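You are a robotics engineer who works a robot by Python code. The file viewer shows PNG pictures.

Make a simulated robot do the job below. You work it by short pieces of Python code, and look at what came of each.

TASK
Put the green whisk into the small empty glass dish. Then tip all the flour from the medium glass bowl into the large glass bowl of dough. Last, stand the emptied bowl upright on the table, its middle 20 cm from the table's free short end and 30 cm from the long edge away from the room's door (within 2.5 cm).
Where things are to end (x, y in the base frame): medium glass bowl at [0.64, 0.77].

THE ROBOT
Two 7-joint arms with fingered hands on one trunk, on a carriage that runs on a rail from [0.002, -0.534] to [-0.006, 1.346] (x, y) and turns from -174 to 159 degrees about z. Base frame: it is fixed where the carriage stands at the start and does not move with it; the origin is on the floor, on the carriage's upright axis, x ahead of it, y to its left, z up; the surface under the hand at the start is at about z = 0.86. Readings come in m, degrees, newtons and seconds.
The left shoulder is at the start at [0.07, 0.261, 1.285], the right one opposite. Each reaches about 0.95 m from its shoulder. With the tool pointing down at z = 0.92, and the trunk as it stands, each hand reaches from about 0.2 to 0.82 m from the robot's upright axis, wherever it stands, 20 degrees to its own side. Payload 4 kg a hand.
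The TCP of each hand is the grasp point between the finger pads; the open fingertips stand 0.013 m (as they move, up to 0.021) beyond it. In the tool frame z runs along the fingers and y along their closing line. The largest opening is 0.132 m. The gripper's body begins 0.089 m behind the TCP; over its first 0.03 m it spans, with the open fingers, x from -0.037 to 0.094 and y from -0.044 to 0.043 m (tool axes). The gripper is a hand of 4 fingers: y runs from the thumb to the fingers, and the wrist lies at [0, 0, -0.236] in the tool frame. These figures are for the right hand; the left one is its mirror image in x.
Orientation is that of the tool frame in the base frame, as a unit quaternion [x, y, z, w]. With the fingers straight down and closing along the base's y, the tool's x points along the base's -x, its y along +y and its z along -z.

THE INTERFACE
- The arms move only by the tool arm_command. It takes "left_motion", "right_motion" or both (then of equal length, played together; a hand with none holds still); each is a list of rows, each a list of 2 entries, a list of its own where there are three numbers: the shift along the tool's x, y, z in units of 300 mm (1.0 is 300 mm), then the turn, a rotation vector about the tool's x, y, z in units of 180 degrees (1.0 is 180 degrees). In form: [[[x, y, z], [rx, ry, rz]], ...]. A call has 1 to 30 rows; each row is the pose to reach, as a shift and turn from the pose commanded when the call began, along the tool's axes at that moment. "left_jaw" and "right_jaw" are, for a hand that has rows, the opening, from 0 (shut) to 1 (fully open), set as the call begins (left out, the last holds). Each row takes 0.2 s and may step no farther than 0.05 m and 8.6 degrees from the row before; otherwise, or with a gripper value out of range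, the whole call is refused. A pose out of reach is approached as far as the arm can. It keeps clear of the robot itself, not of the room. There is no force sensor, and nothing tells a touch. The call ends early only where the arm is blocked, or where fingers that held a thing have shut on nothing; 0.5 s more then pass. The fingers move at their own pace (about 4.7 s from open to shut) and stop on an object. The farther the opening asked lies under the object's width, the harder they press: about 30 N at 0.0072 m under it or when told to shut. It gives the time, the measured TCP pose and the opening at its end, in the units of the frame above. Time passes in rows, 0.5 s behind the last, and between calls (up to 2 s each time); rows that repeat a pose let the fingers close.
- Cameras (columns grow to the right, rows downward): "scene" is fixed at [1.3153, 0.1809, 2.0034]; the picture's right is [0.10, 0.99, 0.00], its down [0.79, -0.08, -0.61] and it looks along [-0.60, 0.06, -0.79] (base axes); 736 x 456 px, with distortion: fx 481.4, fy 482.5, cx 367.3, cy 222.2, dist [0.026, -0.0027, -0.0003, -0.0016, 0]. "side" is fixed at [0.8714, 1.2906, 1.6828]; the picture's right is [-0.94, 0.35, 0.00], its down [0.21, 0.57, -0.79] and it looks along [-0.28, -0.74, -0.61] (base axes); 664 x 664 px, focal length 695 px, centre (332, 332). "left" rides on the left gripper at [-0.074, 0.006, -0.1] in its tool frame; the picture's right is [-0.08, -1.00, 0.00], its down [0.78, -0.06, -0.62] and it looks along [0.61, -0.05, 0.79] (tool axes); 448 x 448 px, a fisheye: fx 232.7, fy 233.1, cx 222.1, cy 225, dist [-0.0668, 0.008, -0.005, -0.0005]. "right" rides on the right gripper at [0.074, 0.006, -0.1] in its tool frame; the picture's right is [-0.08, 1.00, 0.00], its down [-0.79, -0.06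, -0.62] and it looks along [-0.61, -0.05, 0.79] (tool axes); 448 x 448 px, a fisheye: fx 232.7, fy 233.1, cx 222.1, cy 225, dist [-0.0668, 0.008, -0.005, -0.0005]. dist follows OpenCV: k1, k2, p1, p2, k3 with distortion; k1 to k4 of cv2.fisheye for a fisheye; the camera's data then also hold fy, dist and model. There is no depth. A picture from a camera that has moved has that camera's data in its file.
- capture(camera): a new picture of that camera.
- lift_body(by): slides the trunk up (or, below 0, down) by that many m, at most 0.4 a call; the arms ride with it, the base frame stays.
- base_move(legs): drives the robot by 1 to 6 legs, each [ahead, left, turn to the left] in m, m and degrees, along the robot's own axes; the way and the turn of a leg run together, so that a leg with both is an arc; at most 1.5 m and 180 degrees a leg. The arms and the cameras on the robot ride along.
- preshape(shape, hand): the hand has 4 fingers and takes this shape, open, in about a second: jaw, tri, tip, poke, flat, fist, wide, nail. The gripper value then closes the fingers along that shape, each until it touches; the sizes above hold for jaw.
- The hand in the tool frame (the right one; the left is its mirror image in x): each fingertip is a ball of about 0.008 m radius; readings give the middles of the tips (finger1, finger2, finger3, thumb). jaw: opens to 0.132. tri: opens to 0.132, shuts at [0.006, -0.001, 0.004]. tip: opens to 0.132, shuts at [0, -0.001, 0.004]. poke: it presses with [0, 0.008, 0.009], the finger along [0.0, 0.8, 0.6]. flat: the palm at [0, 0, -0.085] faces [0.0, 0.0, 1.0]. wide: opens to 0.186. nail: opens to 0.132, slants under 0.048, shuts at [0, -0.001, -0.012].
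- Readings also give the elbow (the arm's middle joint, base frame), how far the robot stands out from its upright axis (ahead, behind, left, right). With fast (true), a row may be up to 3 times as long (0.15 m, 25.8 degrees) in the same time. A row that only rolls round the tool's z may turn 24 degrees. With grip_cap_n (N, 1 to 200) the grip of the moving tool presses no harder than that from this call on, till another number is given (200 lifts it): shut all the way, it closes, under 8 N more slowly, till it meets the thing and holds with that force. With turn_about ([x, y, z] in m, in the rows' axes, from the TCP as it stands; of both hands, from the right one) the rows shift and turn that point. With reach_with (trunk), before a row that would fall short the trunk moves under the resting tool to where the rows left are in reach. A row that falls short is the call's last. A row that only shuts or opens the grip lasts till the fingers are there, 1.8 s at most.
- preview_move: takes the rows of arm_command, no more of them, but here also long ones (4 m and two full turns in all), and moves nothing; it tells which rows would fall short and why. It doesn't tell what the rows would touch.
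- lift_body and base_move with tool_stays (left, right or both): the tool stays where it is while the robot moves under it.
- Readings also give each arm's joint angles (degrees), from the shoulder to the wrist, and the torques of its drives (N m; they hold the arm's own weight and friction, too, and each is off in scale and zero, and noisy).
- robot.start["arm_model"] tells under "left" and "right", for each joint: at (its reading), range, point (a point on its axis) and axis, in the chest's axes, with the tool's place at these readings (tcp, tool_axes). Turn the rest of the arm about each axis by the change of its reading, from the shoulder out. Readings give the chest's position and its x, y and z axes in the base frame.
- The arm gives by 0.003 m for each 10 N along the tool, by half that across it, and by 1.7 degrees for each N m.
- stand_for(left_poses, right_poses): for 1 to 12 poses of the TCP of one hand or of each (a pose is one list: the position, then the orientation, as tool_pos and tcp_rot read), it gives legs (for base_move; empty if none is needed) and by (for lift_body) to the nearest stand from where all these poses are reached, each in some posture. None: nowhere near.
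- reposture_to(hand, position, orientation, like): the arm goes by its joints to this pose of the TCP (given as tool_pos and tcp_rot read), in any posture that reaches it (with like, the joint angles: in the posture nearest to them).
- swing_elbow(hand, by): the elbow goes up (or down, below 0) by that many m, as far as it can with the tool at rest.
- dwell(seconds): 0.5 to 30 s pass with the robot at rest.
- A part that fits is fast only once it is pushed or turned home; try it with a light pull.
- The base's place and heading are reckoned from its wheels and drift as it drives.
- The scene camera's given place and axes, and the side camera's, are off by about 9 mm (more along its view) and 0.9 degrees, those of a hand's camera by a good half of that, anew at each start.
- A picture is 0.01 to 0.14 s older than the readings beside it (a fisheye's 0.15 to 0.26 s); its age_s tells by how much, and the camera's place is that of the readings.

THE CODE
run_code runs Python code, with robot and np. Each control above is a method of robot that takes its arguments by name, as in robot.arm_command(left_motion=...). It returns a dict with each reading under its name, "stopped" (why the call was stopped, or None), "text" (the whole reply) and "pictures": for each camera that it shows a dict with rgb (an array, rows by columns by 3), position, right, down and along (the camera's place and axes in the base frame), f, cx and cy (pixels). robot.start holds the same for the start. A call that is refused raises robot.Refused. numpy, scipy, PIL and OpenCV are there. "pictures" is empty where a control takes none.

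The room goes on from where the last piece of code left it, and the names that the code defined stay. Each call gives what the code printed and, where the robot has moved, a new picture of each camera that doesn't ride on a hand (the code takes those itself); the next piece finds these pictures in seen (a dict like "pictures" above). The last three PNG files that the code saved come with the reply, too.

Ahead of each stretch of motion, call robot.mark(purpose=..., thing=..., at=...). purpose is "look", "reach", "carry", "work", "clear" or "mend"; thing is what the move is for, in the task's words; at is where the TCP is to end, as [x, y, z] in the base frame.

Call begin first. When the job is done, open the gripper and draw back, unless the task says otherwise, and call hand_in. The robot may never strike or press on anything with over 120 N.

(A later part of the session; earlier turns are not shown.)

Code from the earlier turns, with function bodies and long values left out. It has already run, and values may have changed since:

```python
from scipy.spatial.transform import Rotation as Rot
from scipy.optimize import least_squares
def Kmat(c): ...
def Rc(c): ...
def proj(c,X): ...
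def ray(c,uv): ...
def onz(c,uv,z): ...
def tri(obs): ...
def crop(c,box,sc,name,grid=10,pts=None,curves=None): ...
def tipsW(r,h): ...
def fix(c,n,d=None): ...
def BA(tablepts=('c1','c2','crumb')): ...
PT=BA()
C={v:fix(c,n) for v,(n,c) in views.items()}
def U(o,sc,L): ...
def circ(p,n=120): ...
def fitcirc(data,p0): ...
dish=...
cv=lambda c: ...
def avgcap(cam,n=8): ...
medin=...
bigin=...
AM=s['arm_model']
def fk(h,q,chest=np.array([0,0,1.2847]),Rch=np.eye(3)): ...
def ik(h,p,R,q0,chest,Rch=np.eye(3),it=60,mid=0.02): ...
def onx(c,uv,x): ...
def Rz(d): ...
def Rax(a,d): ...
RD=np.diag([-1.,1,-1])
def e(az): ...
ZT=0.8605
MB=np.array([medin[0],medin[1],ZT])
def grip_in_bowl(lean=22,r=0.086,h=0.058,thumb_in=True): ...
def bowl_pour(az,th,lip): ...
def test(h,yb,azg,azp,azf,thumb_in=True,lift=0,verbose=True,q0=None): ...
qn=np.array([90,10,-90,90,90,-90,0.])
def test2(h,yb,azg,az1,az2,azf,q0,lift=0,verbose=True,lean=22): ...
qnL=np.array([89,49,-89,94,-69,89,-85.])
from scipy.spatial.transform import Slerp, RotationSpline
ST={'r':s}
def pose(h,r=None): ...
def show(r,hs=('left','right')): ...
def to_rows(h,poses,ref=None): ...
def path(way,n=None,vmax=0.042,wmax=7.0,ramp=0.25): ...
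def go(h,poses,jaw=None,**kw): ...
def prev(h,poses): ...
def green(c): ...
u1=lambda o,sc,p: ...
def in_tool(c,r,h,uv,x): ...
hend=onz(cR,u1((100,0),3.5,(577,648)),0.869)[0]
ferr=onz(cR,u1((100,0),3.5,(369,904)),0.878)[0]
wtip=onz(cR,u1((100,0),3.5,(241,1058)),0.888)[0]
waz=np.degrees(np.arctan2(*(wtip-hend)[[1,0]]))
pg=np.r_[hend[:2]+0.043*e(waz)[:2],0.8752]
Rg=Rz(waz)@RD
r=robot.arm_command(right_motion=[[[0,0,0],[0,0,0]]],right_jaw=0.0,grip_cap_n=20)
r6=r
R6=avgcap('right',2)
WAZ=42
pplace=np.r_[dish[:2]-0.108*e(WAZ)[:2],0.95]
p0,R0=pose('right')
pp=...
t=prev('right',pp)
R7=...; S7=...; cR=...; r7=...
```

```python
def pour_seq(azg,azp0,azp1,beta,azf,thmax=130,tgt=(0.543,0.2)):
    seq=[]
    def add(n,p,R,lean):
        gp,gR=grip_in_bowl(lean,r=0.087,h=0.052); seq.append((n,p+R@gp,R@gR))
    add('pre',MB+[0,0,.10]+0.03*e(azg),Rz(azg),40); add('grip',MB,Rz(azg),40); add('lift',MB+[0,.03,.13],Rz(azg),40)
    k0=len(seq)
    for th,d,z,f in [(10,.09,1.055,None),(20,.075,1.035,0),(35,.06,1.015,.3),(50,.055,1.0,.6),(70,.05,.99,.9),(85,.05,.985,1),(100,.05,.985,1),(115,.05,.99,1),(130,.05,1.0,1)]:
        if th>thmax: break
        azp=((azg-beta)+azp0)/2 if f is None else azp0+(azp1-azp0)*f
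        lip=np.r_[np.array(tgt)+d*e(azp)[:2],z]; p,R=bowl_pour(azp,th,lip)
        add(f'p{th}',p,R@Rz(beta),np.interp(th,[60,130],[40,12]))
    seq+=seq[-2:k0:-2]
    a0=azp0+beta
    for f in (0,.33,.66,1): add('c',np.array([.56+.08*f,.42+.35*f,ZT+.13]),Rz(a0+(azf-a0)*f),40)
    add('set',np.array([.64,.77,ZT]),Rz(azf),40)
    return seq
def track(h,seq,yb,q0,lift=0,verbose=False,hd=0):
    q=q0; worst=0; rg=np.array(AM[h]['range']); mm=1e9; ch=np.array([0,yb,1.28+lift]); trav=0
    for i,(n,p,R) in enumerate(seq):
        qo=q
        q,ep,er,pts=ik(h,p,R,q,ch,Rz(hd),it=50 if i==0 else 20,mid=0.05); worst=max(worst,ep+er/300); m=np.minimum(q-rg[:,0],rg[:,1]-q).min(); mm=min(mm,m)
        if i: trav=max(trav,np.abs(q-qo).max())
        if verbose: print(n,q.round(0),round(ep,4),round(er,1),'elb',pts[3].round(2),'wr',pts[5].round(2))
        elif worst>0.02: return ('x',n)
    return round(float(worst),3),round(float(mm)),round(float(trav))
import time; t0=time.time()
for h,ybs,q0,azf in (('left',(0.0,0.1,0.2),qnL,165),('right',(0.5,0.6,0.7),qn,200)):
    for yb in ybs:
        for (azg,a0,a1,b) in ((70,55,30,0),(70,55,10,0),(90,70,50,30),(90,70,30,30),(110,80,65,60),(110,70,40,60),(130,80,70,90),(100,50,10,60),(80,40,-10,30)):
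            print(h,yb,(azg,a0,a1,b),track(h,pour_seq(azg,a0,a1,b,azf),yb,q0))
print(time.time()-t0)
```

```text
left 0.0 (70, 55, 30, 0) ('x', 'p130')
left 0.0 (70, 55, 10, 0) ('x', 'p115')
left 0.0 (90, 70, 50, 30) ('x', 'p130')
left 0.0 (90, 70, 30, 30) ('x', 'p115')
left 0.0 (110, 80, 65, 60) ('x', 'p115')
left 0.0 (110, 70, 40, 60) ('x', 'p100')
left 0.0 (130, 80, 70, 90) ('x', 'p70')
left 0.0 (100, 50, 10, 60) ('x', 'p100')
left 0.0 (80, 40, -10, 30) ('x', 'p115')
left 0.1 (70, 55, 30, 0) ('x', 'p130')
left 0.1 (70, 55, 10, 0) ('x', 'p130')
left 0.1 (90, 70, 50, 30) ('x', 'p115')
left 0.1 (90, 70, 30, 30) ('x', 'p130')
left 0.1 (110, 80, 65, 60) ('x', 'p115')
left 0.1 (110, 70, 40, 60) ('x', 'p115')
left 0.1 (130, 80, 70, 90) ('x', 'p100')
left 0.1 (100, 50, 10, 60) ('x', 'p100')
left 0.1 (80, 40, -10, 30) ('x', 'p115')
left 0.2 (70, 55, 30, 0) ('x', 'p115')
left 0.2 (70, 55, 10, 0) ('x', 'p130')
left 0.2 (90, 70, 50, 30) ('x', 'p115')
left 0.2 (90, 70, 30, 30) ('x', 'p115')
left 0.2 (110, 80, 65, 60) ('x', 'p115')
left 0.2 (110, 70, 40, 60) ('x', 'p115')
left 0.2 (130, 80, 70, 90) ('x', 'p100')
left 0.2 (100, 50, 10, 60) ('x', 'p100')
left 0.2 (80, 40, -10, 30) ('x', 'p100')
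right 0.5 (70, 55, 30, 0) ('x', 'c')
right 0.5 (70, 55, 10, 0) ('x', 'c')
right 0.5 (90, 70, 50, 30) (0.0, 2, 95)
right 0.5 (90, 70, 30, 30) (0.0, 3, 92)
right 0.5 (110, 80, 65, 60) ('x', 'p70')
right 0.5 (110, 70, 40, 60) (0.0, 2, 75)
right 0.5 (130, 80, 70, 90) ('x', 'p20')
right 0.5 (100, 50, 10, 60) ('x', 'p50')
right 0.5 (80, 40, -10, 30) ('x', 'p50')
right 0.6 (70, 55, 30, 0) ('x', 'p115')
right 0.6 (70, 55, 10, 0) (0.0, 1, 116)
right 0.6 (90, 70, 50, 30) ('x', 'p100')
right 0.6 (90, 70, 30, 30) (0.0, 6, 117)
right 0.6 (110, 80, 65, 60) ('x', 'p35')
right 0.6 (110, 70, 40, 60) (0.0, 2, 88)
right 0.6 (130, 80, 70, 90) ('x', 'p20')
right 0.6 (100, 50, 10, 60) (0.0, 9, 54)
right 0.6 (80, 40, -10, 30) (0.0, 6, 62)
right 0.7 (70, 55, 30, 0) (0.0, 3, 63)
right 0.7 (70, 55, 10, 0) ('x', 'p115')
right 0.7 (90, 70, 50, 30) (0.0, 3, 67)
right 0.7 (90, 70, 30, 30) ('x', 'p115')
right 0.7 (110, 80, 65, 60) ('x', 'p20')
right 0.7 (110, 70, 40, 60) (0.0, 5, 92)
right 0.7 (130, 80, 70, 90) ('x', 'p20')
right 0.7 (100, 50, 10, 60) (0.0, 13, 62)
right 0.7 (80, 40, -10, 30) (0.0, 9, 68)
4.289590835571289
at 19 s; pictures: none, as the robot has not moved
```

```python
ybnow=ST['r']['robot x, y, heading'][1]
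def prev_shift(seq,yb):
    ps=[(p+[0,ybnow-yb,0],R) for n,p,R in seq]
    try:
        t=robot.preview_move(right_motion=to_rows('right',ps))['text'].split('\n')[0]
    except robot.Refused as ex: t='REFUSED '+str(ex)
    return t[:150]
print([n for n,_,_ in pour_seq(70,55,30,0,200)])
for yb in (0.55,0.65,0.75):
    for cfg in ((55,50,35,0),(55,45,15,0),(60,40,0,0),(80,50,20,30),(100,50,10,60)):
        seq=pour_seq(*cfg,200)[:16]
        print(yb,cfg,track('right',seq,yb,qn),prev_shift(seq,yb))
track('right',pour_seq(55,45,15,0,200),0.68,qn,verbose=True)
```

```text
['pre', 'grip', 'lift', 'p10', 'p20', 'p35', 'p50', 'p70', 'p85', 'p100', 'p115', 'p130', 'p115', 'p85', 'p50', 'p20', 'c', 'c', 'c', 'c', 'set']
0.55 (55, 50, 35, 0) ('x', 'p10') right hand would fall short: row 4, 5, 10 (row 4: joint 6 at its end (1 is at the shoulder); short by 0.067 m and 4.0 degrees; another posture of the 
0.55 (55, 45, 15, 0) ('x', 'p10') right hand would fall short: row 4, 5, 16 (row 4: joint 6 at its end (1 is at the shoulder); short by 0.088 m and 5.0 degrees; no clear posture reache
0.55 (60, 40, 0, 0) ('x', 'p10') right hand would fall short: row 4, 5, 6, 16 (row 4: joint 6 at its end (1 is at the shoulder); short by 0.082 m and 6.0 degrees; no clear posture rea
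0.55 (80, 50, 20, 30) (0.0, 4, 85) every row is in reach
0.55 (100, 50, 10, 60) (0.0, 1, 48) every row is in reach
0.65 (55, 50, 35, 0) (0.009, 2, 67) right hand would fall short: row 4 (row 4: the arm is stretched; short by 0.012 m and 1.0 degrees; another posture of the arm reaches the last pose; w
0.65 (55, 45, 15, 0) ('x', 'p50') right hand would fall short: row 4, 5, 11, 12, 13 (row 4: the arm is stretched; short by 0.03 m and 2.0 degrees; another posture of the arm reaches th
0.65 (60, 40, 0, 0) ('x', 'p10') right hand would fall short: row 4, 5, 6, 16 (row 4: the arm is stretched; short by 0.025 m and 2.0 degrees; no clear posture reaches the last pose fr
0.65 (80, 50, 20, 30) (0.0, 9, 105) every row is in reach
0.65 (100, 50, 10, 60) (0.0, 11, 59) every row is in reach
0.75 (55, 50, 35, 0) (0.0, 0, 57) every row is in reach
0.75 (55, 45, 15, 0) ('x', 'p35') right hand would fall short: row 4, 5, 16 (row 4: the arm is stretched; short by 0.014 m and 1.0 degrees; another posture of the arm reaches the last 
0.75 (60, 40, 0, 0) ('x', 'p50') right hand would fall short: row 4, 5, 6, 12, 13, 14, 15, 16 (row 4: the arm is stretched; short by 0.011 m and 1.0 degrees; no clear posture reaches 
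0.75 (80, 50, 20, 30) ('x', 'p50') right hand would fall short: row 12, 13 (row 12: joint 2, 3 at its end (1 is at the shoulder); short by 0.041 m and 23.0 degrees; another posture of t
0.75 (100, 50, 10, 60) (0.0, 16, 66) every row is in reach
pre [  97.    4. -117.   70.  110. -108.    5.] 0.0 0.0 elb [0.44 0.42 1.31] wr [0.68 0.64 1.19]
grip [  86.    8. -116.   71.  101. -103.    7.] 0.0 0.0 elb [0.44 0.4  1.24] wr [0.66 0.62 1.09]
lift [ 101.    6. -117.   76.  114. -109.    9.] 0.0 0.0 elb [0.44 0.41 1.34] wr [0.66 0.65 1.22]
p10 [  92.    2. -105.   30.   91. -111.  -25.] 0.0133 1.1 elb [0.44 0.44 1.28] wr [0.78 0.5  1.27]
p20 [  93.    8. -100.   33.   92. -106.  -22.] 0.0 0.0 elb [0.44 0.39 1.3 ] wr [0.78 0.44 1.3 ]
p35 [ 98.  29. -96.  58.  97. -96.  -7.] 0.0 0.0 elb [0.41 0.27 1.32] wr [0.74 0.35 1.34]
p50 [ 98.  45. -91.  77.  94. -86.   5.] 0.0 0.0 elb [0.35 0.18 1.32] wr [0.68 0.27 1.36]
p70 [ 92.  69. -83. 106.  82. -66.  21.] 0.0 0.0 elb [0.23 0.08 1.29] wr [0.55 0.2  1.35]
p85 [ 79.  86. -80. 123.  62. -40.  34.] 0.0 0.0 elb [0.13 0.05 1.28] wr [0.45 0.17 1.3 ]
p100 [  98.   98. -116.  118.  -21.   -7.  103.] 0.0 0.0 elb [0.05 0.05 1.26] wr [0.36 0.15 1.23]
p115 [ 155.  134. -147.  115.  -50.   14.  103.] 0.0659 7.3 elb [-0.01  0.14  1.04] wr [0.29 0.12 1.17]
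p130 [ 158.  147. -147.  116.  -12.   26.   53.] 0.0996 12.0 elb [-0.02  0.2   0.99] wr [0.27 0.09 1.12]
p115 [ 148.  130. -147.  123.  -12.    3.   66.] 0.0937 10.4 elb [-0.03  0.12  1.07] wr [0.29 0.11 1.19]
p85 [ 97.  86. -99. 123.  61. -39.  35.] 0.0 0.0 elb [0.13 0.05 1.28] wr [0.45 0.17 1.3 ]
p50 [100.  45. -94.  77.  95. -85.   5.] 0.0 0.0 elb [0.35 0.18 1.33] wr [0.68 0.27 1.36]
p20 [  94.    8. -101.   33.   93. -106.  -22.] 0.0 0.0 elb [0.44 0.39 1.3 ] wr [0.78 0.44 1.3 ]
c [  96.    5. -114.   56.  111. -114.    3.] 0.0 0.0 elb [0.44 0.42 1.31] wr [0.73 0.59 1.22]
c [ 104.   -5. -117.   85.   99. -103.  -12.] 0.0 0.0 elb [0.43 0.48 1.35] wr [0.56 0.77 1.22]
c [ 107.   -4. -117.  112.   73.  -92.  -31.] 0.0 0.0 elb [0.43 0.47 1.37] wr [0.41 0.78 1.22]
c [  97.   14. -113.  122.   41.  -72.  -77.] 0.0 0.0 elb [0.44 0.36 1.31] wr [0.42 0.69 1.22]
set [  71.   15. -110.  111.   22.  -74.  -85.] 0.0 0.0 elb [0.42 0.35 1.15] wr [0.42 0.69 1.09]
at 19 s; pictures: scene, side
```

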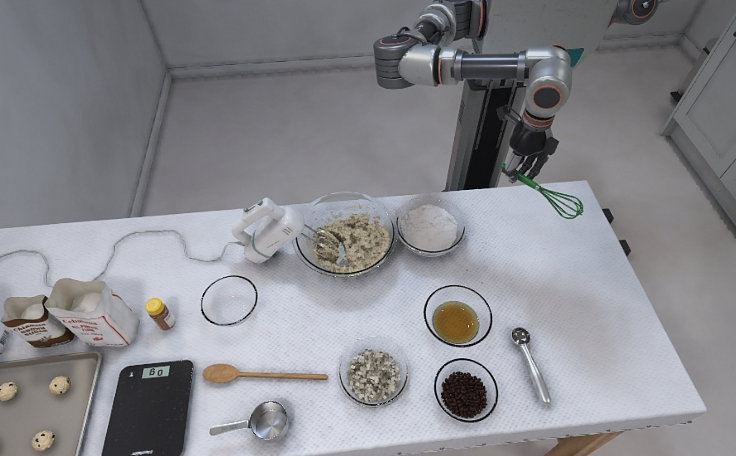

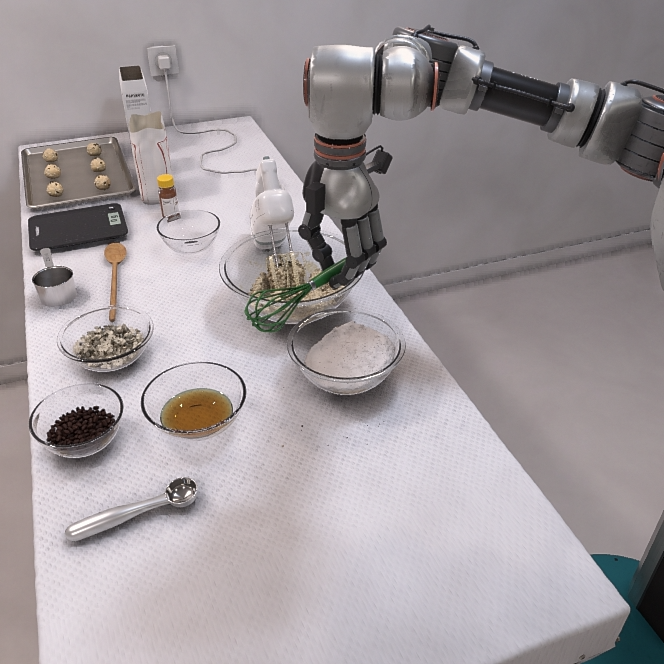

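```python
My=np.diag([1.,-1,1]); Mx=np.diag([-1.,1,1])
def prev_mirror(seq,yb,dz=0):
    ps=[(np.array([p[0],ybnow-(p[1]-yb),p[2]-dz]),My@R@Mx) for n,p,R in seq]
    ps=[(np.array([.55,ybnow-.2,1.15]),RD)]+ps
    try: t=robot.preview_move(right_motion=to_rows('right',ps))['text'].split('\n')[0]
    except robot.Refused as ex: t='REFUSED '+str(ex)
    return t[:140]
for yb in (0.05,0.15,0.25):
    for cfg in ((70,55,35,0),(70,50,0,0),(80,50,20,30),(90,70,50,30),(80,40,-10,30),(70,60,50,-20),(60,60,40,-40)):
        seq=pour_seq(*cfg,165)[:16]
        print(yb,cfg,prev_mirror(seq,yb))
```

```text
0.05 (70, 55, 35, 0) right hand would fall short: row 2, 3, 4, 5, 6, 12, 13, 14 (row 2: joint 7 at its end (1 is at the shoulder); short by 0.125 m and 80.0 degr
0.05 (70, 50, 0, 0) right hand would fall short: row 2, 3, 4, 5, 6 (row 2: joint 7 at its end (1 is at the shoulder); short by 0.125 m and 80.0 degrees; another
0.05 (80, 50, 20, 30) right hand would fall short: row 2, 3, 4, 5, 6, 7, 8, 17 (row 2: joint 7 at its end (1 is at the shoulder); short by 0.118 m and 70.0 degree
0.05 (90, 70, 50, 30) right hand would fall short: row 2, 3, 4, 5, 6, 7, 8, 9, 10, 12, 13, 14, 15, 16, 17 (row 2: joint 7 at its end (1 is at the shoulder); short
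0.05 (80, 40, -10, 30) right hand would fall short: row 2, 3, 4, 5, 6, 7, 17 (row 2: joint 7 at its end (1 is at the shoulder); short by 0.118 m and 70.0 degrees; 
0.05 (70, 60, 50, -20) right hand would fall short: row 2, 3, 4, 5, 6, 12, 13, 14 (row 2: joint 7 at its end (1 is at the shoulder); short by 0.125 m and 80.0 degr
0.05 (60, 60, 40, -40) right hand would fall short: row 2, 3, 4, 5, 6, 7, 12, 13, 14, 17 (row 2: joint 7 at its end (1 is at the shoulder); short by 0.13 m and 88.
0.15 (70, 55, 35, 0) right hand would fall short: row 2, 3, 4, 5, 6, 12, 13, 14 (row 2: joint 7 at its end (1 is at the shoulder); short by 0.081 m and 71.0 degr
0.15 (70, 50, 0, 0) right hand would fall short: row 2, 3, 4, 5, 6 (row 2: joint 7 at its end (1 is at the shoulder); short by 0.081 m and 71.0 degrees; another
0.15 (80, 50, 20, 30) right hand would fall short: row 2, 3, 4, 5, 6, 7, 8, 17 (row 2: joint 7 at its end (1 is at the shoulder); short by 0.077 m and 63.0 degree
0.15 (90, 70, 50, 30) right hand would fall short: row 2, 3, 4, 5, 6, 7, 8, 9, 10, 12, 13, 14, 15, 16, 17 (row 2: joint 7 at its end (1 is at the shoulder); short
0.15 (80, 40, -10, 30) right hand would fall short: row 2, 3, 4, 5, 6, 7, 17 (row 2: joint 7 at its end (1 is at the shoulder); short by 0.077 m and 63.0 degrees; 
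0.15 (70, 60, 50, -20) right hand would fall short: row 2, 3, 4, 5, 6, 12, 13, 14, 15 (row 2: joint 7 at its end (1 is at the shoulder); short by 0.081 m and 71.0 
0.15 (60, 60, 40, -40) right hand would fall short: row 2, 3, 4, 5, 6, 7, 12, 13, 14, 15, 17 (row 2: joint 7 at its end (1 is at the shoulder); short by 0.088 m an
0.25 (70, 55, 35, 0) right hand would fall short: row 2, 3, 4, 5, 6, 12, 13, 14, 15 (row 2: joint 7 at its end (1 is at the shoulder); short by 0.052 m and 65.0 
0.25 (70, 50, 0, 0) right hand would fall short: row 2, 3, 4, 5, 6 (row 2: joint 7 at its end (1 is at the shoulder); short by 0.052 m and 65.0 degrees; another
0.25 (80, 50, 20, 30) right hand would fall short: row 2, 3, 4, 5, 6, 7, 8, 12, 13, 14, 15, 17 (row 2: joint 7 at its end (1 is at the shoulder); short by 0.046 m
0.25 (90, 70, 50, 30) right hand would fall short: row 2, 3, 4, 5, 6, 7, 8, 9, 11, 12, 13, 14, 15, 16, 17 (row 2: joint 7 at its end (1 is at the shoulder); short
0.25 (80, 40, -10, 30) right hand would fall short: row 2, 3, 4, 5, 6, 7, 17 (row 2: joint 7 at its end (1 is at the shoulder); short by 0.046 m and 54.0 degrees; 
0.25 (70, 60, 50, -20) right hand would fall short: row 2, 3, 4, 5, 6, 11, 12, 13, 14, 15 (row 2: joint 7 at its end (1 is at the shoulder); short by 0.052 m and 6
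0.25 (60, 60, 40, -40) right hand would fall short: row 2, 3, 4, 5, 6, 7, 8, 9, 11, 12, 13, 14, 15, 16, 17 (row 2: joint 7 at its end (1 is at the shoulder); short
at 19 s; pictures: scene, side
```

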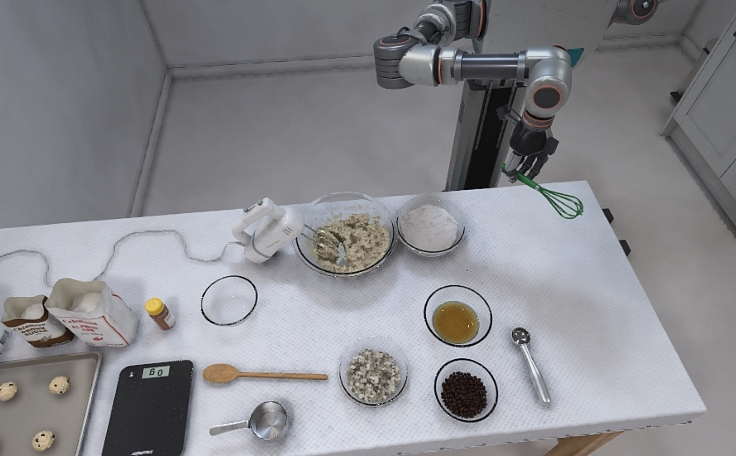

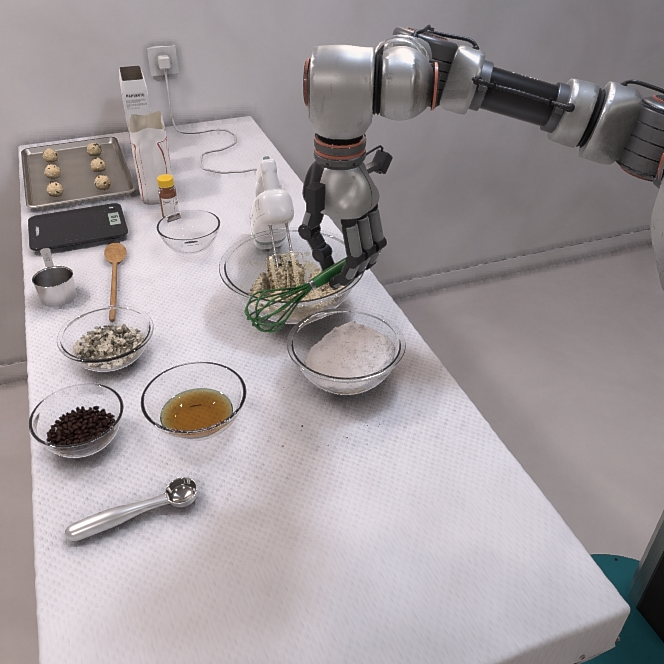

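```python
def prev_mirror(seq,yb,dz=0):
    ps=[(np.array([p[0],ybnow-(p[1]-yb),p[2]-dz]),My@R@Mx) for n,p,R in seq]
    ps=[(np.array([.55,ybnow-.2,1.15]),Rz(-90)@RD)]+ps
    try: t=robot.preview_move(right_motion=to_rows('right',ps))['text'].split('\n')[0]
    except robot.Refused as ex: t='REFUSED '+str(ex)
    return t[:150].replace('right hand would fall short: ','').replace('(1 is at the shoulder)','')
for yb in (0.1,0.2,0.3):
    for cfg in ((70,55,35,0),(70,50,15,0),(70,50,0,0),(80,50,20,30),(80,40,-10,30),(60,60,30,-25)):
        seq=pour_seq(*cfg,165)[:16]
        print(yb,cfg,prev_mirror(seq,yb))
```

```text
0.1 (70, 55, 35, 0) row 2, 3, 4, 5, 6, 12, 13, 14 (row 2: joint 7 at its end ; short by 0.078 m and 84.0 degrees; anoth
0.1 (70, 50, 15, 0) row 2, 3, 4, 5, 6, 12, 13, 14, 15 (row 2: joint 7 at its end ; short by 0.078 m and 84.0 degrees; a
0.1 (70, 50, 0, 0) row 2, 3, 4, 5, 6 (row 2: joint 7 at its end ; short by 0.078 m and 84.0 degrees; another posture o
0.1 (80, 50, 20, 30) row 2, 3, 4, 5, 6, 7, 8, 17 (row 2: joint 7 at its end ; short by 0.071 m and 72.0 degrees; another
0.1 (80, 40, -10, 30) row 2, 3, 4, 5, 6, 7, 17 (row 2: joint 7 at its end ; short by 0.071 m and 72.0 degrees; another po
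0.1 (60, 60, 30, -25) row 2, 3, 4, 5, 6, 12, 13, 14, 17 (row 2: joint 7 at its end ; short by 0.081 m and 92.0 degrees; n
0.2 (70, 55, 35, 0) row 2, 3, 4, 5, 6, 12, 13, 14, 15 (row 2: joint 7 at its end ; short by 0.05 m and 74.0 degrees; an
0.2 (70, 50, 15, 0) row 2, 3, 4, 5, 6, 12, 13, 14 (row 2: joint 7 at its end ; short by 0.05 m and 74.0 degrees; anothe
0.2 (70, 50, 0, 0) row 2, 3, 4, 5, 6 (row 2: joint 7 at its end ; short by 0.05 m and 74.0 degrees; another posture of
0.2 (80, 50, 20, 30) row 2, 3, 4, 5, 6, 7, 8, 12, 13, 14, 15, 17 (row 2: joint 7 at its end ; short by 0.044 m and 64.0 
0.2 (80, 40, -10, 30) row 2, 3, 4, 5, 6, 7, 17 (row 2: joint 7 at its end ; short by 0.044 m and 64.0 degrees; another po
0.2 (60, 60, 30, -25) row 2, 3, 4, 5, 6, 12, 13, 14, 15 (row 2: joint 7 at its end ; short by 0.052 m and 83.0 degrees; n
0.3 (70, 55, 35, 0) row 2, 3, 4, 5, 6, 12, 13, 14, 15 (row 2: joint 7 at its end ; short by 0.032 m and 64.0 degrees; a
0.3 (70, 50, 15, 0) row 2, 3, 4, 5, 6, 12, 13, 14 (row 2: joint 7 at its end ; short by 0.032 m and 64.0 degrees; anoth
0.3 (70, 50, 0, 0) row 2, 3, 4, 5, 6 (row 2: joint 7 at its end ; short by 0.032 m and 64.0 degrees; another posture o
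0.3 (80, 50, 20, 30) row 2, 3, 4, 5, 6, 7, 8, 12, 13, 14, 15, 17 (row 2: joint 7 at its end ; short by 0.028 m and 53.0 
0.3 (80, 40, -10, 30) row 2, 3, 4, 5, 6, 7, 17 (row 2: joint 7 at its end ; short by 0.028 m and 53.0 degrees; another po
0.3 (60, 60, 30, -25) row 2, 3, 4, 5, 6, 7, 8, 11, 12, 13, 14, 15, 16, 17 (row 2: joint 7 at its end ; short by 0.037 m a
at 19 s; pictures: scene, side
```

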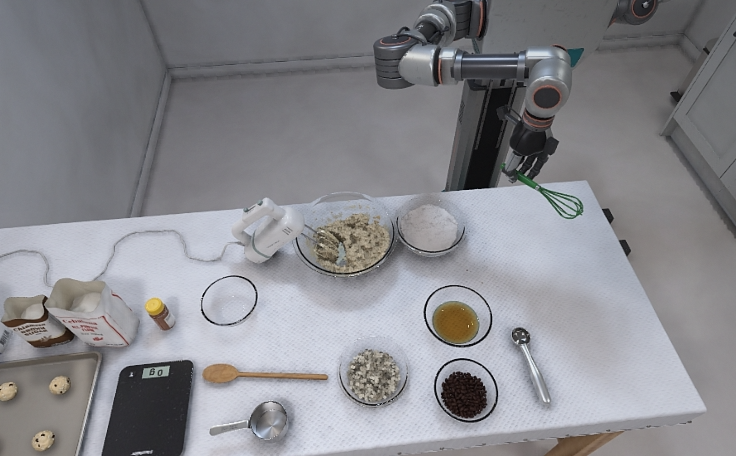

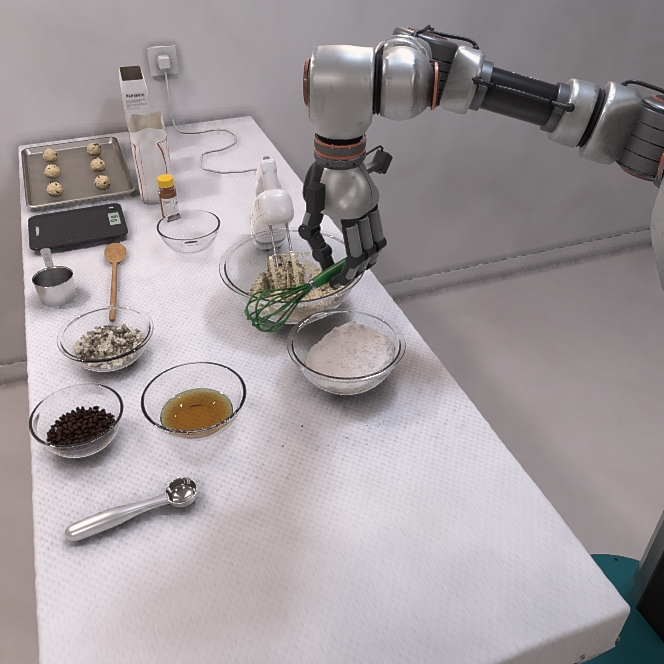

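```python
def to_rows(h,poses,ref=None):
    p0,R0=ref or pose(h); out=[]; last=np.zeros(3)
    for p,R in poses:
        v=Rot.from_matrix(R0.T@R).as_rotvec(); n=np.linalg.norm(v)
        if n>1e-6:
            v2=v*(1-2*np.pi/n)
            if np.linalg.norm(v2-last)<np.linalg.norm(v-last): v=v2
        last=v; out.append([list(map(float,R0.T@(p-p0)/0.3)),list(map(float,v/np.pi))])
    return out
crop(S7['side'],(230,230,400,345),7,'b.png',pts=proj(C['side'],tipsW(r7,'right')),grid=5)
crop(S7['scene'],(490,145,600,230),10,'c.png',pts=proj(C['scene'],tipsW(r7,'right')),grid=5)
robot.mark(purpose='carry',thing='green whisk',at=[float(x) for x in pplace])
r8=robot.base_move(legs=[[0,-0.54,0]]); ST['r']=r8; show(r8)
R8=avgcap('right',3); cR=fix(R8,'right'); S8={'side':avgcap('side',2),'scene':avgcap('scene',2)}
crop(R8,(0,0,448,448),2.5,'a.png',curves=[proj(cR,circ(p)) for p in (dish,bigin)],pts=proj(cR,[PT[k] for k in ('cap','spend','sphead','cup','disp','btn')]))
```

```text
t 22.3 stopped None base [-0.0048, 0.2372, 0.5] chest [-0.0008, 0.2404, 1.2793]
left [0.31, 0.7211, 1.3279] [-0.004, 1.0, -0.001, 0.0] w 0.132 
  q [26.5, 124.3, -6.8, 106.1, -53.4, 101.6, -80.3] tau [3.85, 12.61, 5.92, -3.63, 0.9, -0.05, 0.11] elb [-0.0006, 0.8093, 1.4775] 
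  tips [[-0.0227, 0.0741, 0.0053], [0.0, 0.0736, 0.0055], [0.0229, 0.0741, 0.0048], [0.0, -0.0762, 0.0046]]
right [0.6004, 0.0347, 1.201] [-0.292, 0.956, -0.002, 0.002] w 0.0118 
  q [104.1, 37.1, -84.1, 99.9, 103.5, -102.0, -58.6] tau [22.05, 0.93, 10.47, -3.56, -0.54, -0.25, -0.25] elb [0.376, -0.2202, 1.3602] 
  tips [[0.023, 0.0142, 0.0051], [0.0003, 0.0115, 0.0046], [-0.023, 0.0109, 0.0041], [0.0004, -0.017, 0.0033]]
at 22 s; pictures: scene, side, b.png, c.png, a.png
```

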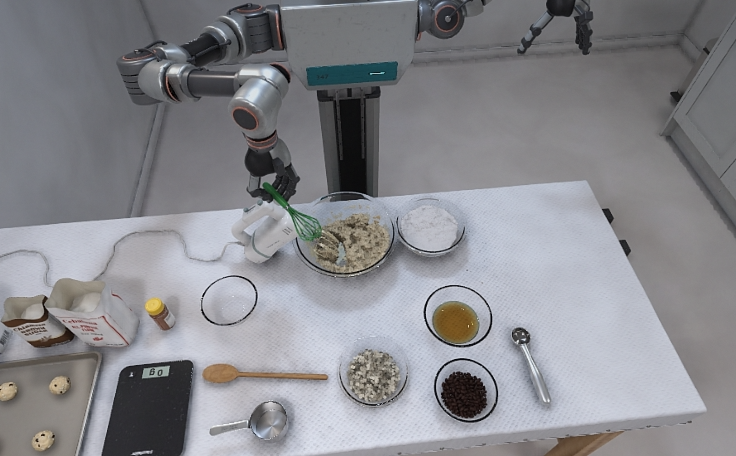

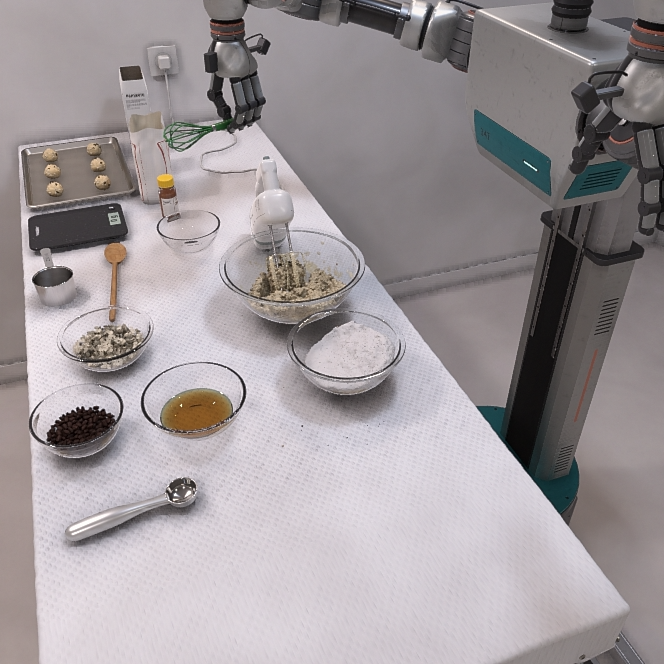

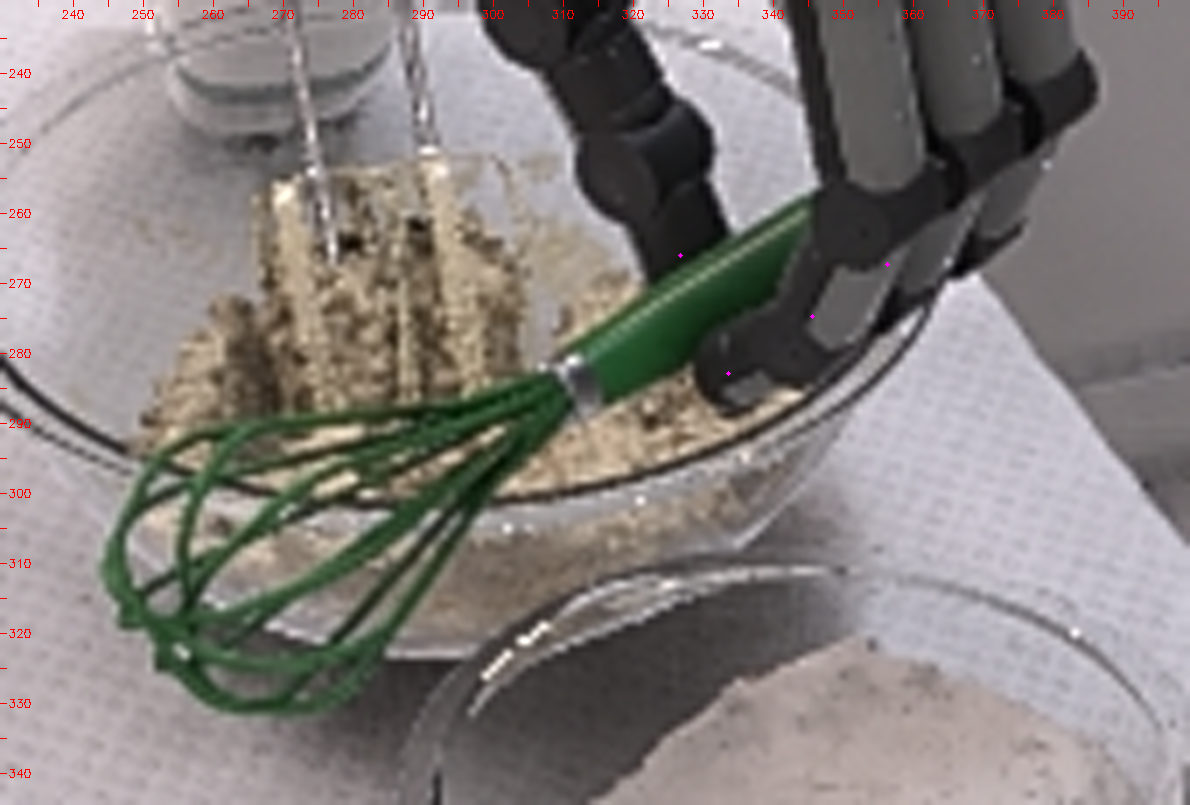

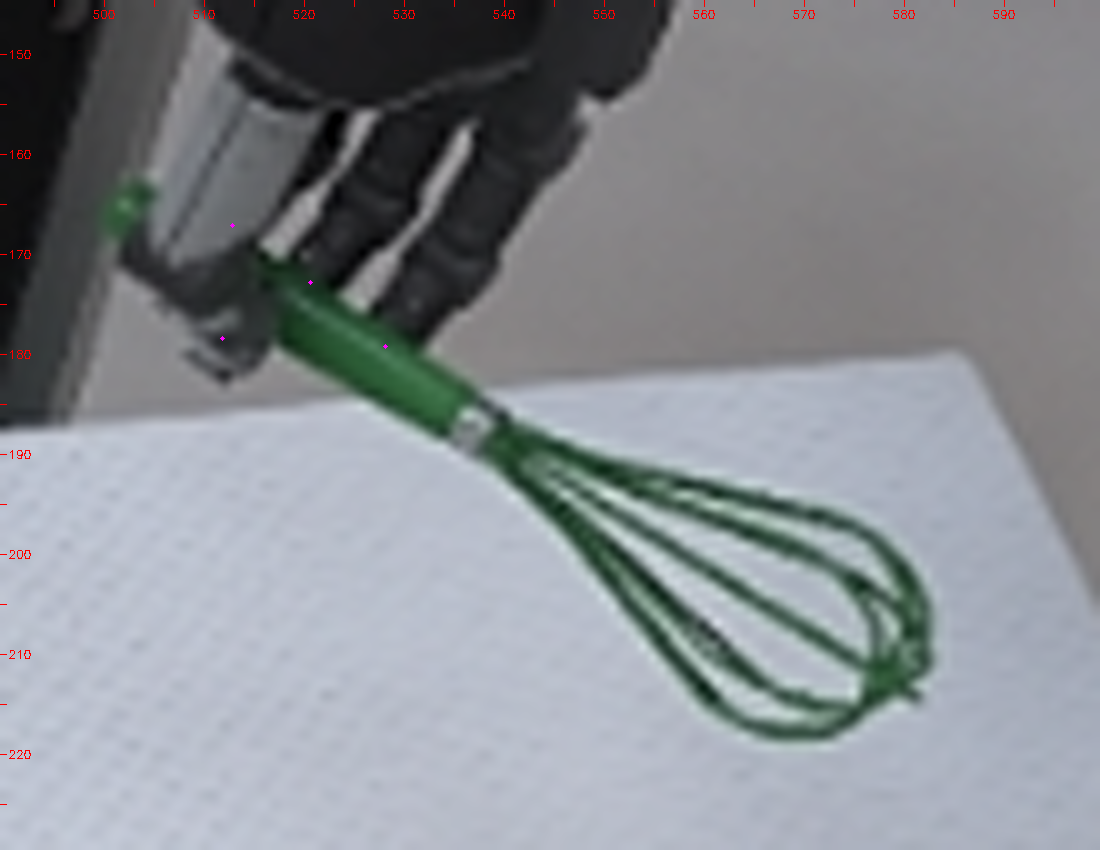

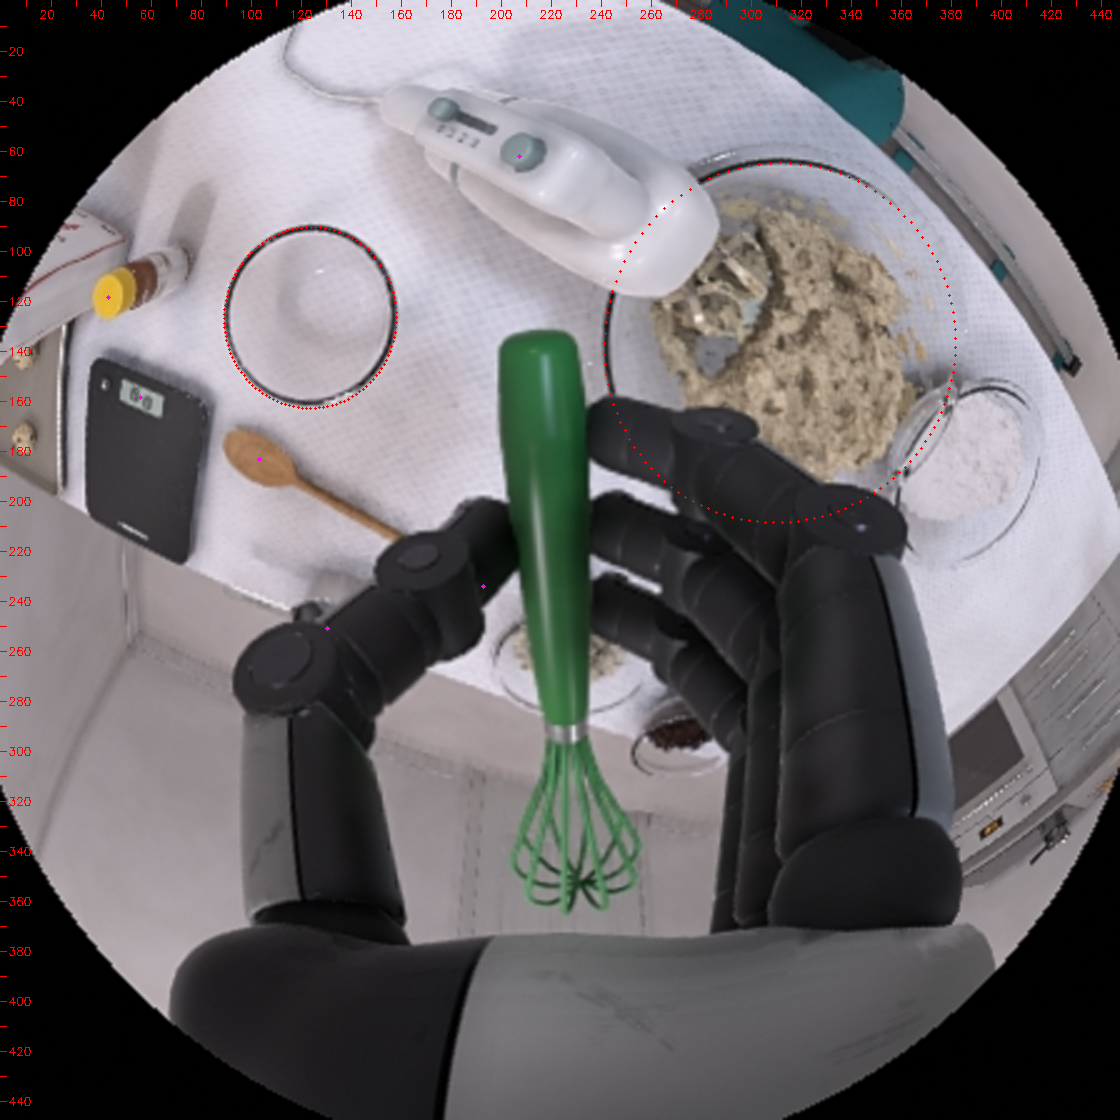

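```python
c7=fix(R7,'right'); p7,Rm7=pose('right',r7)
f7,e1=tri([(C['side'],u1((230,230),7,(575,385))),(C['scene'],u1((490,145),10,(470,428)))])
t7,e2=tri([(C['side'],u1((230,230),7,(152,635))),(C['scene'],u1((490,145),10,(905,685)))])
print(e1,e2,Rm7.T@(f7-p7),Rm7.T@(t7-p7))
WF=in_tool(cR,r8,'right',U((0,0),2.5,[(568,729)]),-0.060)[0]; WT=in_tool(cR,r8,'right',U((0,0),2.5,[(580,884)]),-0.166)[0]; WE=in_tool(cR,r8,'right',U((0,0),2.5,[(538,345)]),0.044)[0]
print(WF,WT,WE)
print('dish by hand cam',onz(cR,U((0,0),2.5,[(225,317),(397,317),(312,226),(310,408)]),dish[2]))
dR=onz(cR,U((0,0),2.5,[(226,317),(396,317),(312,227),(310,406),(250,252),(372,254),(372,380),(248,379)]),dish[2])
so=least_squares(lambda p:np.hypot(dR[:,0]-p[0],dR[:,1]-p[1])-p[2],[.7,-.12,.07]); print(so.x,so.fun)
crop(R8,(80,80,170,170),11,'a.png',grid=5)
g=avgcap('scene',12); g2=dict(g); g2['rgb']=np.clip((g['rgb'].astype(float)-150)*4,0,255).astype(np.uint8)
crop(g2,(192,268,272,338),13,'b.png',grid=5)
g=avgcap('side',12); g2=dict(g); g2['rgb']=np.clip((g['rgb'].astype(float)-160)*4,0,255).astype(np.uint8)
crop(g2,(148,200,228,260),14,'c.png',grid=5,curves=[proj(C['side'],circ([dish[0],dish[1],ZT+h,r_],60)) for h,r_ in ((0,0.03),(0.012,0.043),(0.025,0.054),(0.04,0.062))])
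```

```text
[array([-0.4,  0.5]), array([-0. , -0.3])] [array([ 0.7, -0.6]), array([0.2, 0.5])] [-0.0542 -0.0011 -0.0027] [-0.1632 -0.0024 -0.0144]
[-0.06  -0.003 -0.006] [-0.166  -0.0052 -0.0169] [ 0.044  -0.001   0.0074]
dish by hand cam [[ 0.715  -0.1891  0.9222]
 [ 0.6652 -0.0566  0.9222]
 [ 0.6258 -0.1435  0.9222]
 [ 0.7593 -0.0936  0.9222]]
[ 0.6934 -0.122   0.0705] [-0.001  -0.     -0.0003 -0.0004  0.0012 -0.0004  0.0006  0.0004]
at 22 s; pictures: a.png, b.png, c.png
```

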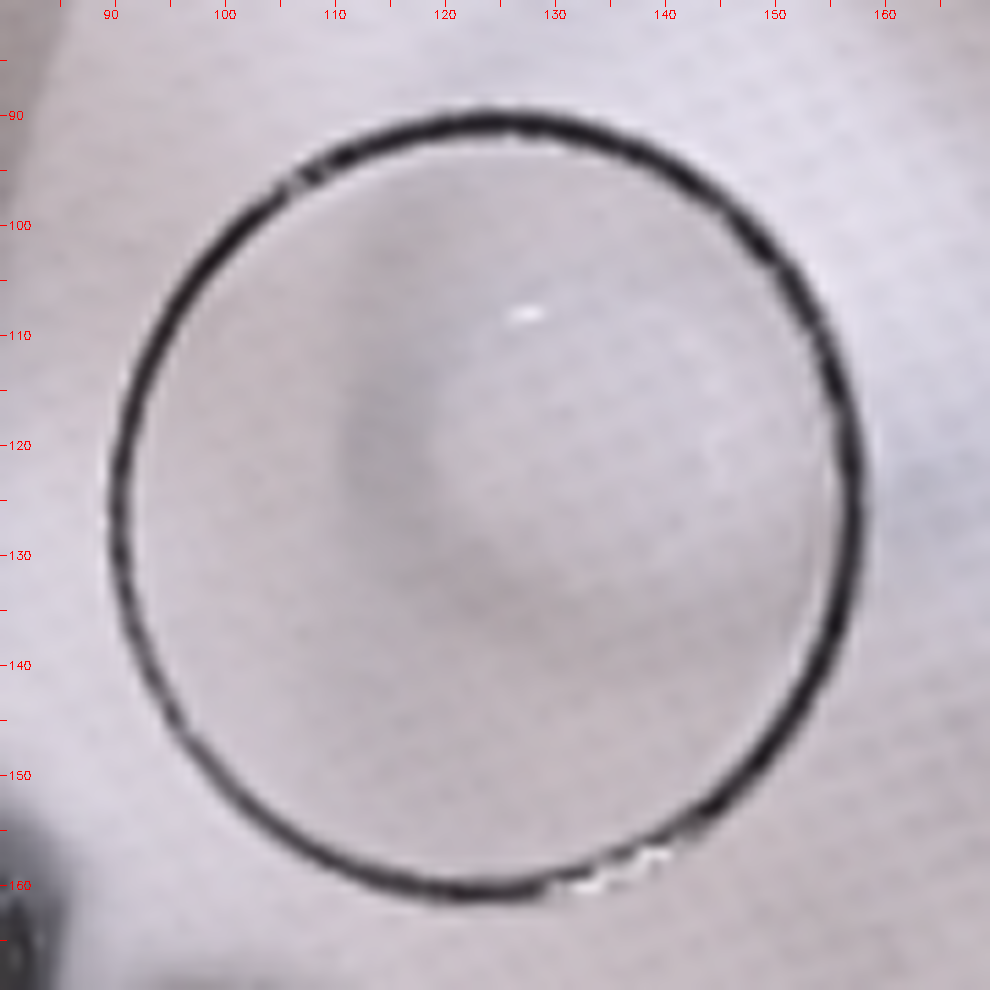

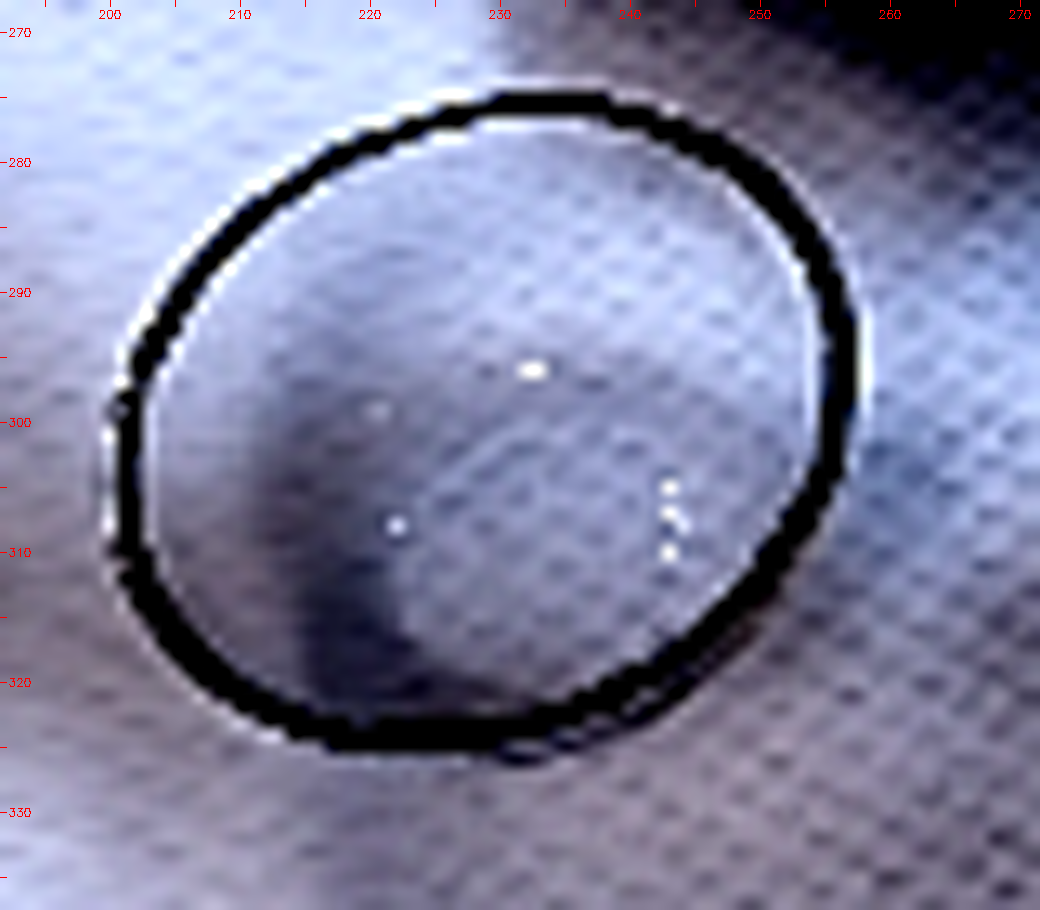

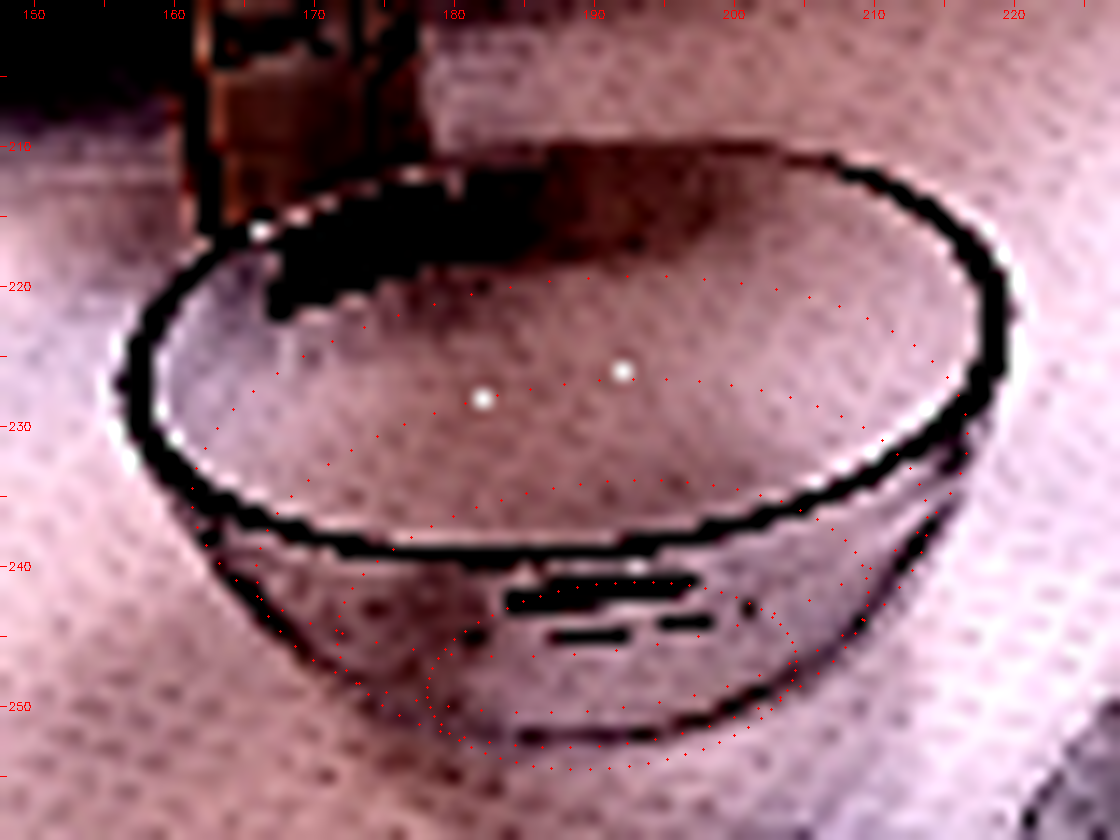

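```python
ws=np.array([0,.003,.008,.016,.027,.04,.07,.105,.113,.18,.211]); wr=np.array([.005,.013,.02,.025,.0272,.024,.012,.006,.0075,.0095,.007])
sS=np.linspace(0,.211,400); rS=np.interp(sS,ws,wr)
rin=lambda h:np.interp(h,[0.0049,.005,.015,.027,.042,.0605,.09],[-1,.027,.040,.0505,.0585,.0665,.08])
for al in (8,12,15,18,21,24,27):
    a=np.radians(al); d=np.array([np.cos(a),-np.sin(a)]); nn=np.array([np.sin(a),np.cos(a)])
    best=None
    for sc in np.arange(0.08,0.14,0.0005):
        ax0=np.array([-0.0685,0.0605])+nn*np.interp(sc,ws,wr)
        m=sS<0.06; ctr=ax0+np.outer(sc-sS[m],d); ok=True
        for ph in np.radians(np.arange(0,181,30)):
            pts=ctr+np.outer(rS[m]*np.cos(ph),nn); lat=rS[m]*np.sin(ph)
            ok&=bool(np.all(np.hypot(pts[:,0],lat)<rin(pts[:,1])))
        if ok: best=(round(sc,4),(ax0+sc*d).round(4))
    print(al,best)
```

```text
8 (np.float64(0.129), array([0.0604, 0.0504]))
12 (np.float64(0.1265), array([0.0569, 0.0419]))
15 (np.float64(0.1245), array([0.0538, 0.0359]))
18 (np.float64(0.122), array([0.0499, 0.0302]))
21 (np.float64(0.1195), array([0.0458, 0.0249]))
24 (np.float64(0.113), array([0.0378, 0.0214]))
27 (np.float64(0.102), array([0.0253, 0.02  ]))
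at 22 s; pictures: none, as the robot has not moved
```

```python
WT=np.array([-0.165,-0.0048,-0.016]); WE=np.array([0.045,-0.001,0.0074]); dt=(WT-WE)/np.linalg.norm(WT-WE)
def whisk_pose(cen,az,al,rt,ht):
    d=np.cos(np.radians(al))*e(az)+[0,0,-np.sin(np.radians(al))]
    R=Rot.align_vectors([d,e(az+90)],[dt,[0,1,0]],weights=[np.inf,1])[0].as_matrix()
    tip=np.r_[np.array(cen)+rt*e(az)[:2],ZT+ht]
    return tip-R@WT,R
WAZ=46; dc=np.array([0.6937,-0.1221])
pf,Rf=whisk_pose(dc,WAZ,13.5,0.0545,0.040); print(pf)
pov=pf+[0,0,0.035]-0.004*e(WAZ)
p0,R0=pose('right'); sl=Slerp([0,1],Rot.from_matrix([R0,Rf]))
pp=path([(p0,R0),(np.array([0.615,-0.13,1.165]),sl(.5).as_matrix()),(pov+[0,0.008,0.075],sl(.92).as_matrix()),(pov,Rf)],vmax=0.034); print(len(pp))
t=prev('right',pp+[(pf,Rf)])
if 'every row' in t['text']:
    robot.mark(purpose='carry',thing='green whisk',at=[float(x) for x in pf])
    r9=go('right',pp)
    R9=avgcap('right',3); cR=fix(R9,'right'); S9={'side':avgcap('side',3),'scene':avgcap('scene',3)}
    p,R=pose('right'); Wp=np.vstack([p+R@WT,p+R@WE,tipsW(r9,'right')])
    crop(R9,(70,100,400,400),3.5,'a.png',curves=[proj(cR,circ([*dc,dish[2],0.0695]))],pts=proj(cR,Wp))
    crop(S9['side'],(145,130,265,260),8,'b.png',pts=proj(C['side'],Wp),grid=5)
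    crop(S9['scene'],(160,215,280,335),8,'c.png',pts=proj(C['scene'],Wp),grid=5)
```

```text
[ 0.6186 -0.1972  0.9415]
15
every row is in reach
right fingertips at the last pose, as now bent (base frame): [[0.592, -0.206, 0.944], [0.609, -0.191, 0.936], [0.625, -0.177, 0.929], [0.63, -0.21, 0.938]]
t 25.5 stopped None base [0.0009, 0.236, 0.2] chest [-0.0006, 0.2384, 1.2801]
right [0.6153, -0.202, 0.9754] [-0.392, 0.904, -0.067, -0.159] w 0.0118 
  q [91.2, 45.0, -106.1, 82.4, 90.0, -94.6, -99.3] tau [23.05, 2.98, 9.88, -2.61, -0.57, -0.41, -0.25] elb [0.3549, -0.2607, 1.2801] 
  tips [[0.023, 0.0142, 0.0051], [0.0003, 0.0115, 0.0046], [-0.0221, 0.0101, 0.0055], [0.0004, -0.017, 0.0033]]
at 26 s; pictures: scene, side, a.png, b.png, c.png
```

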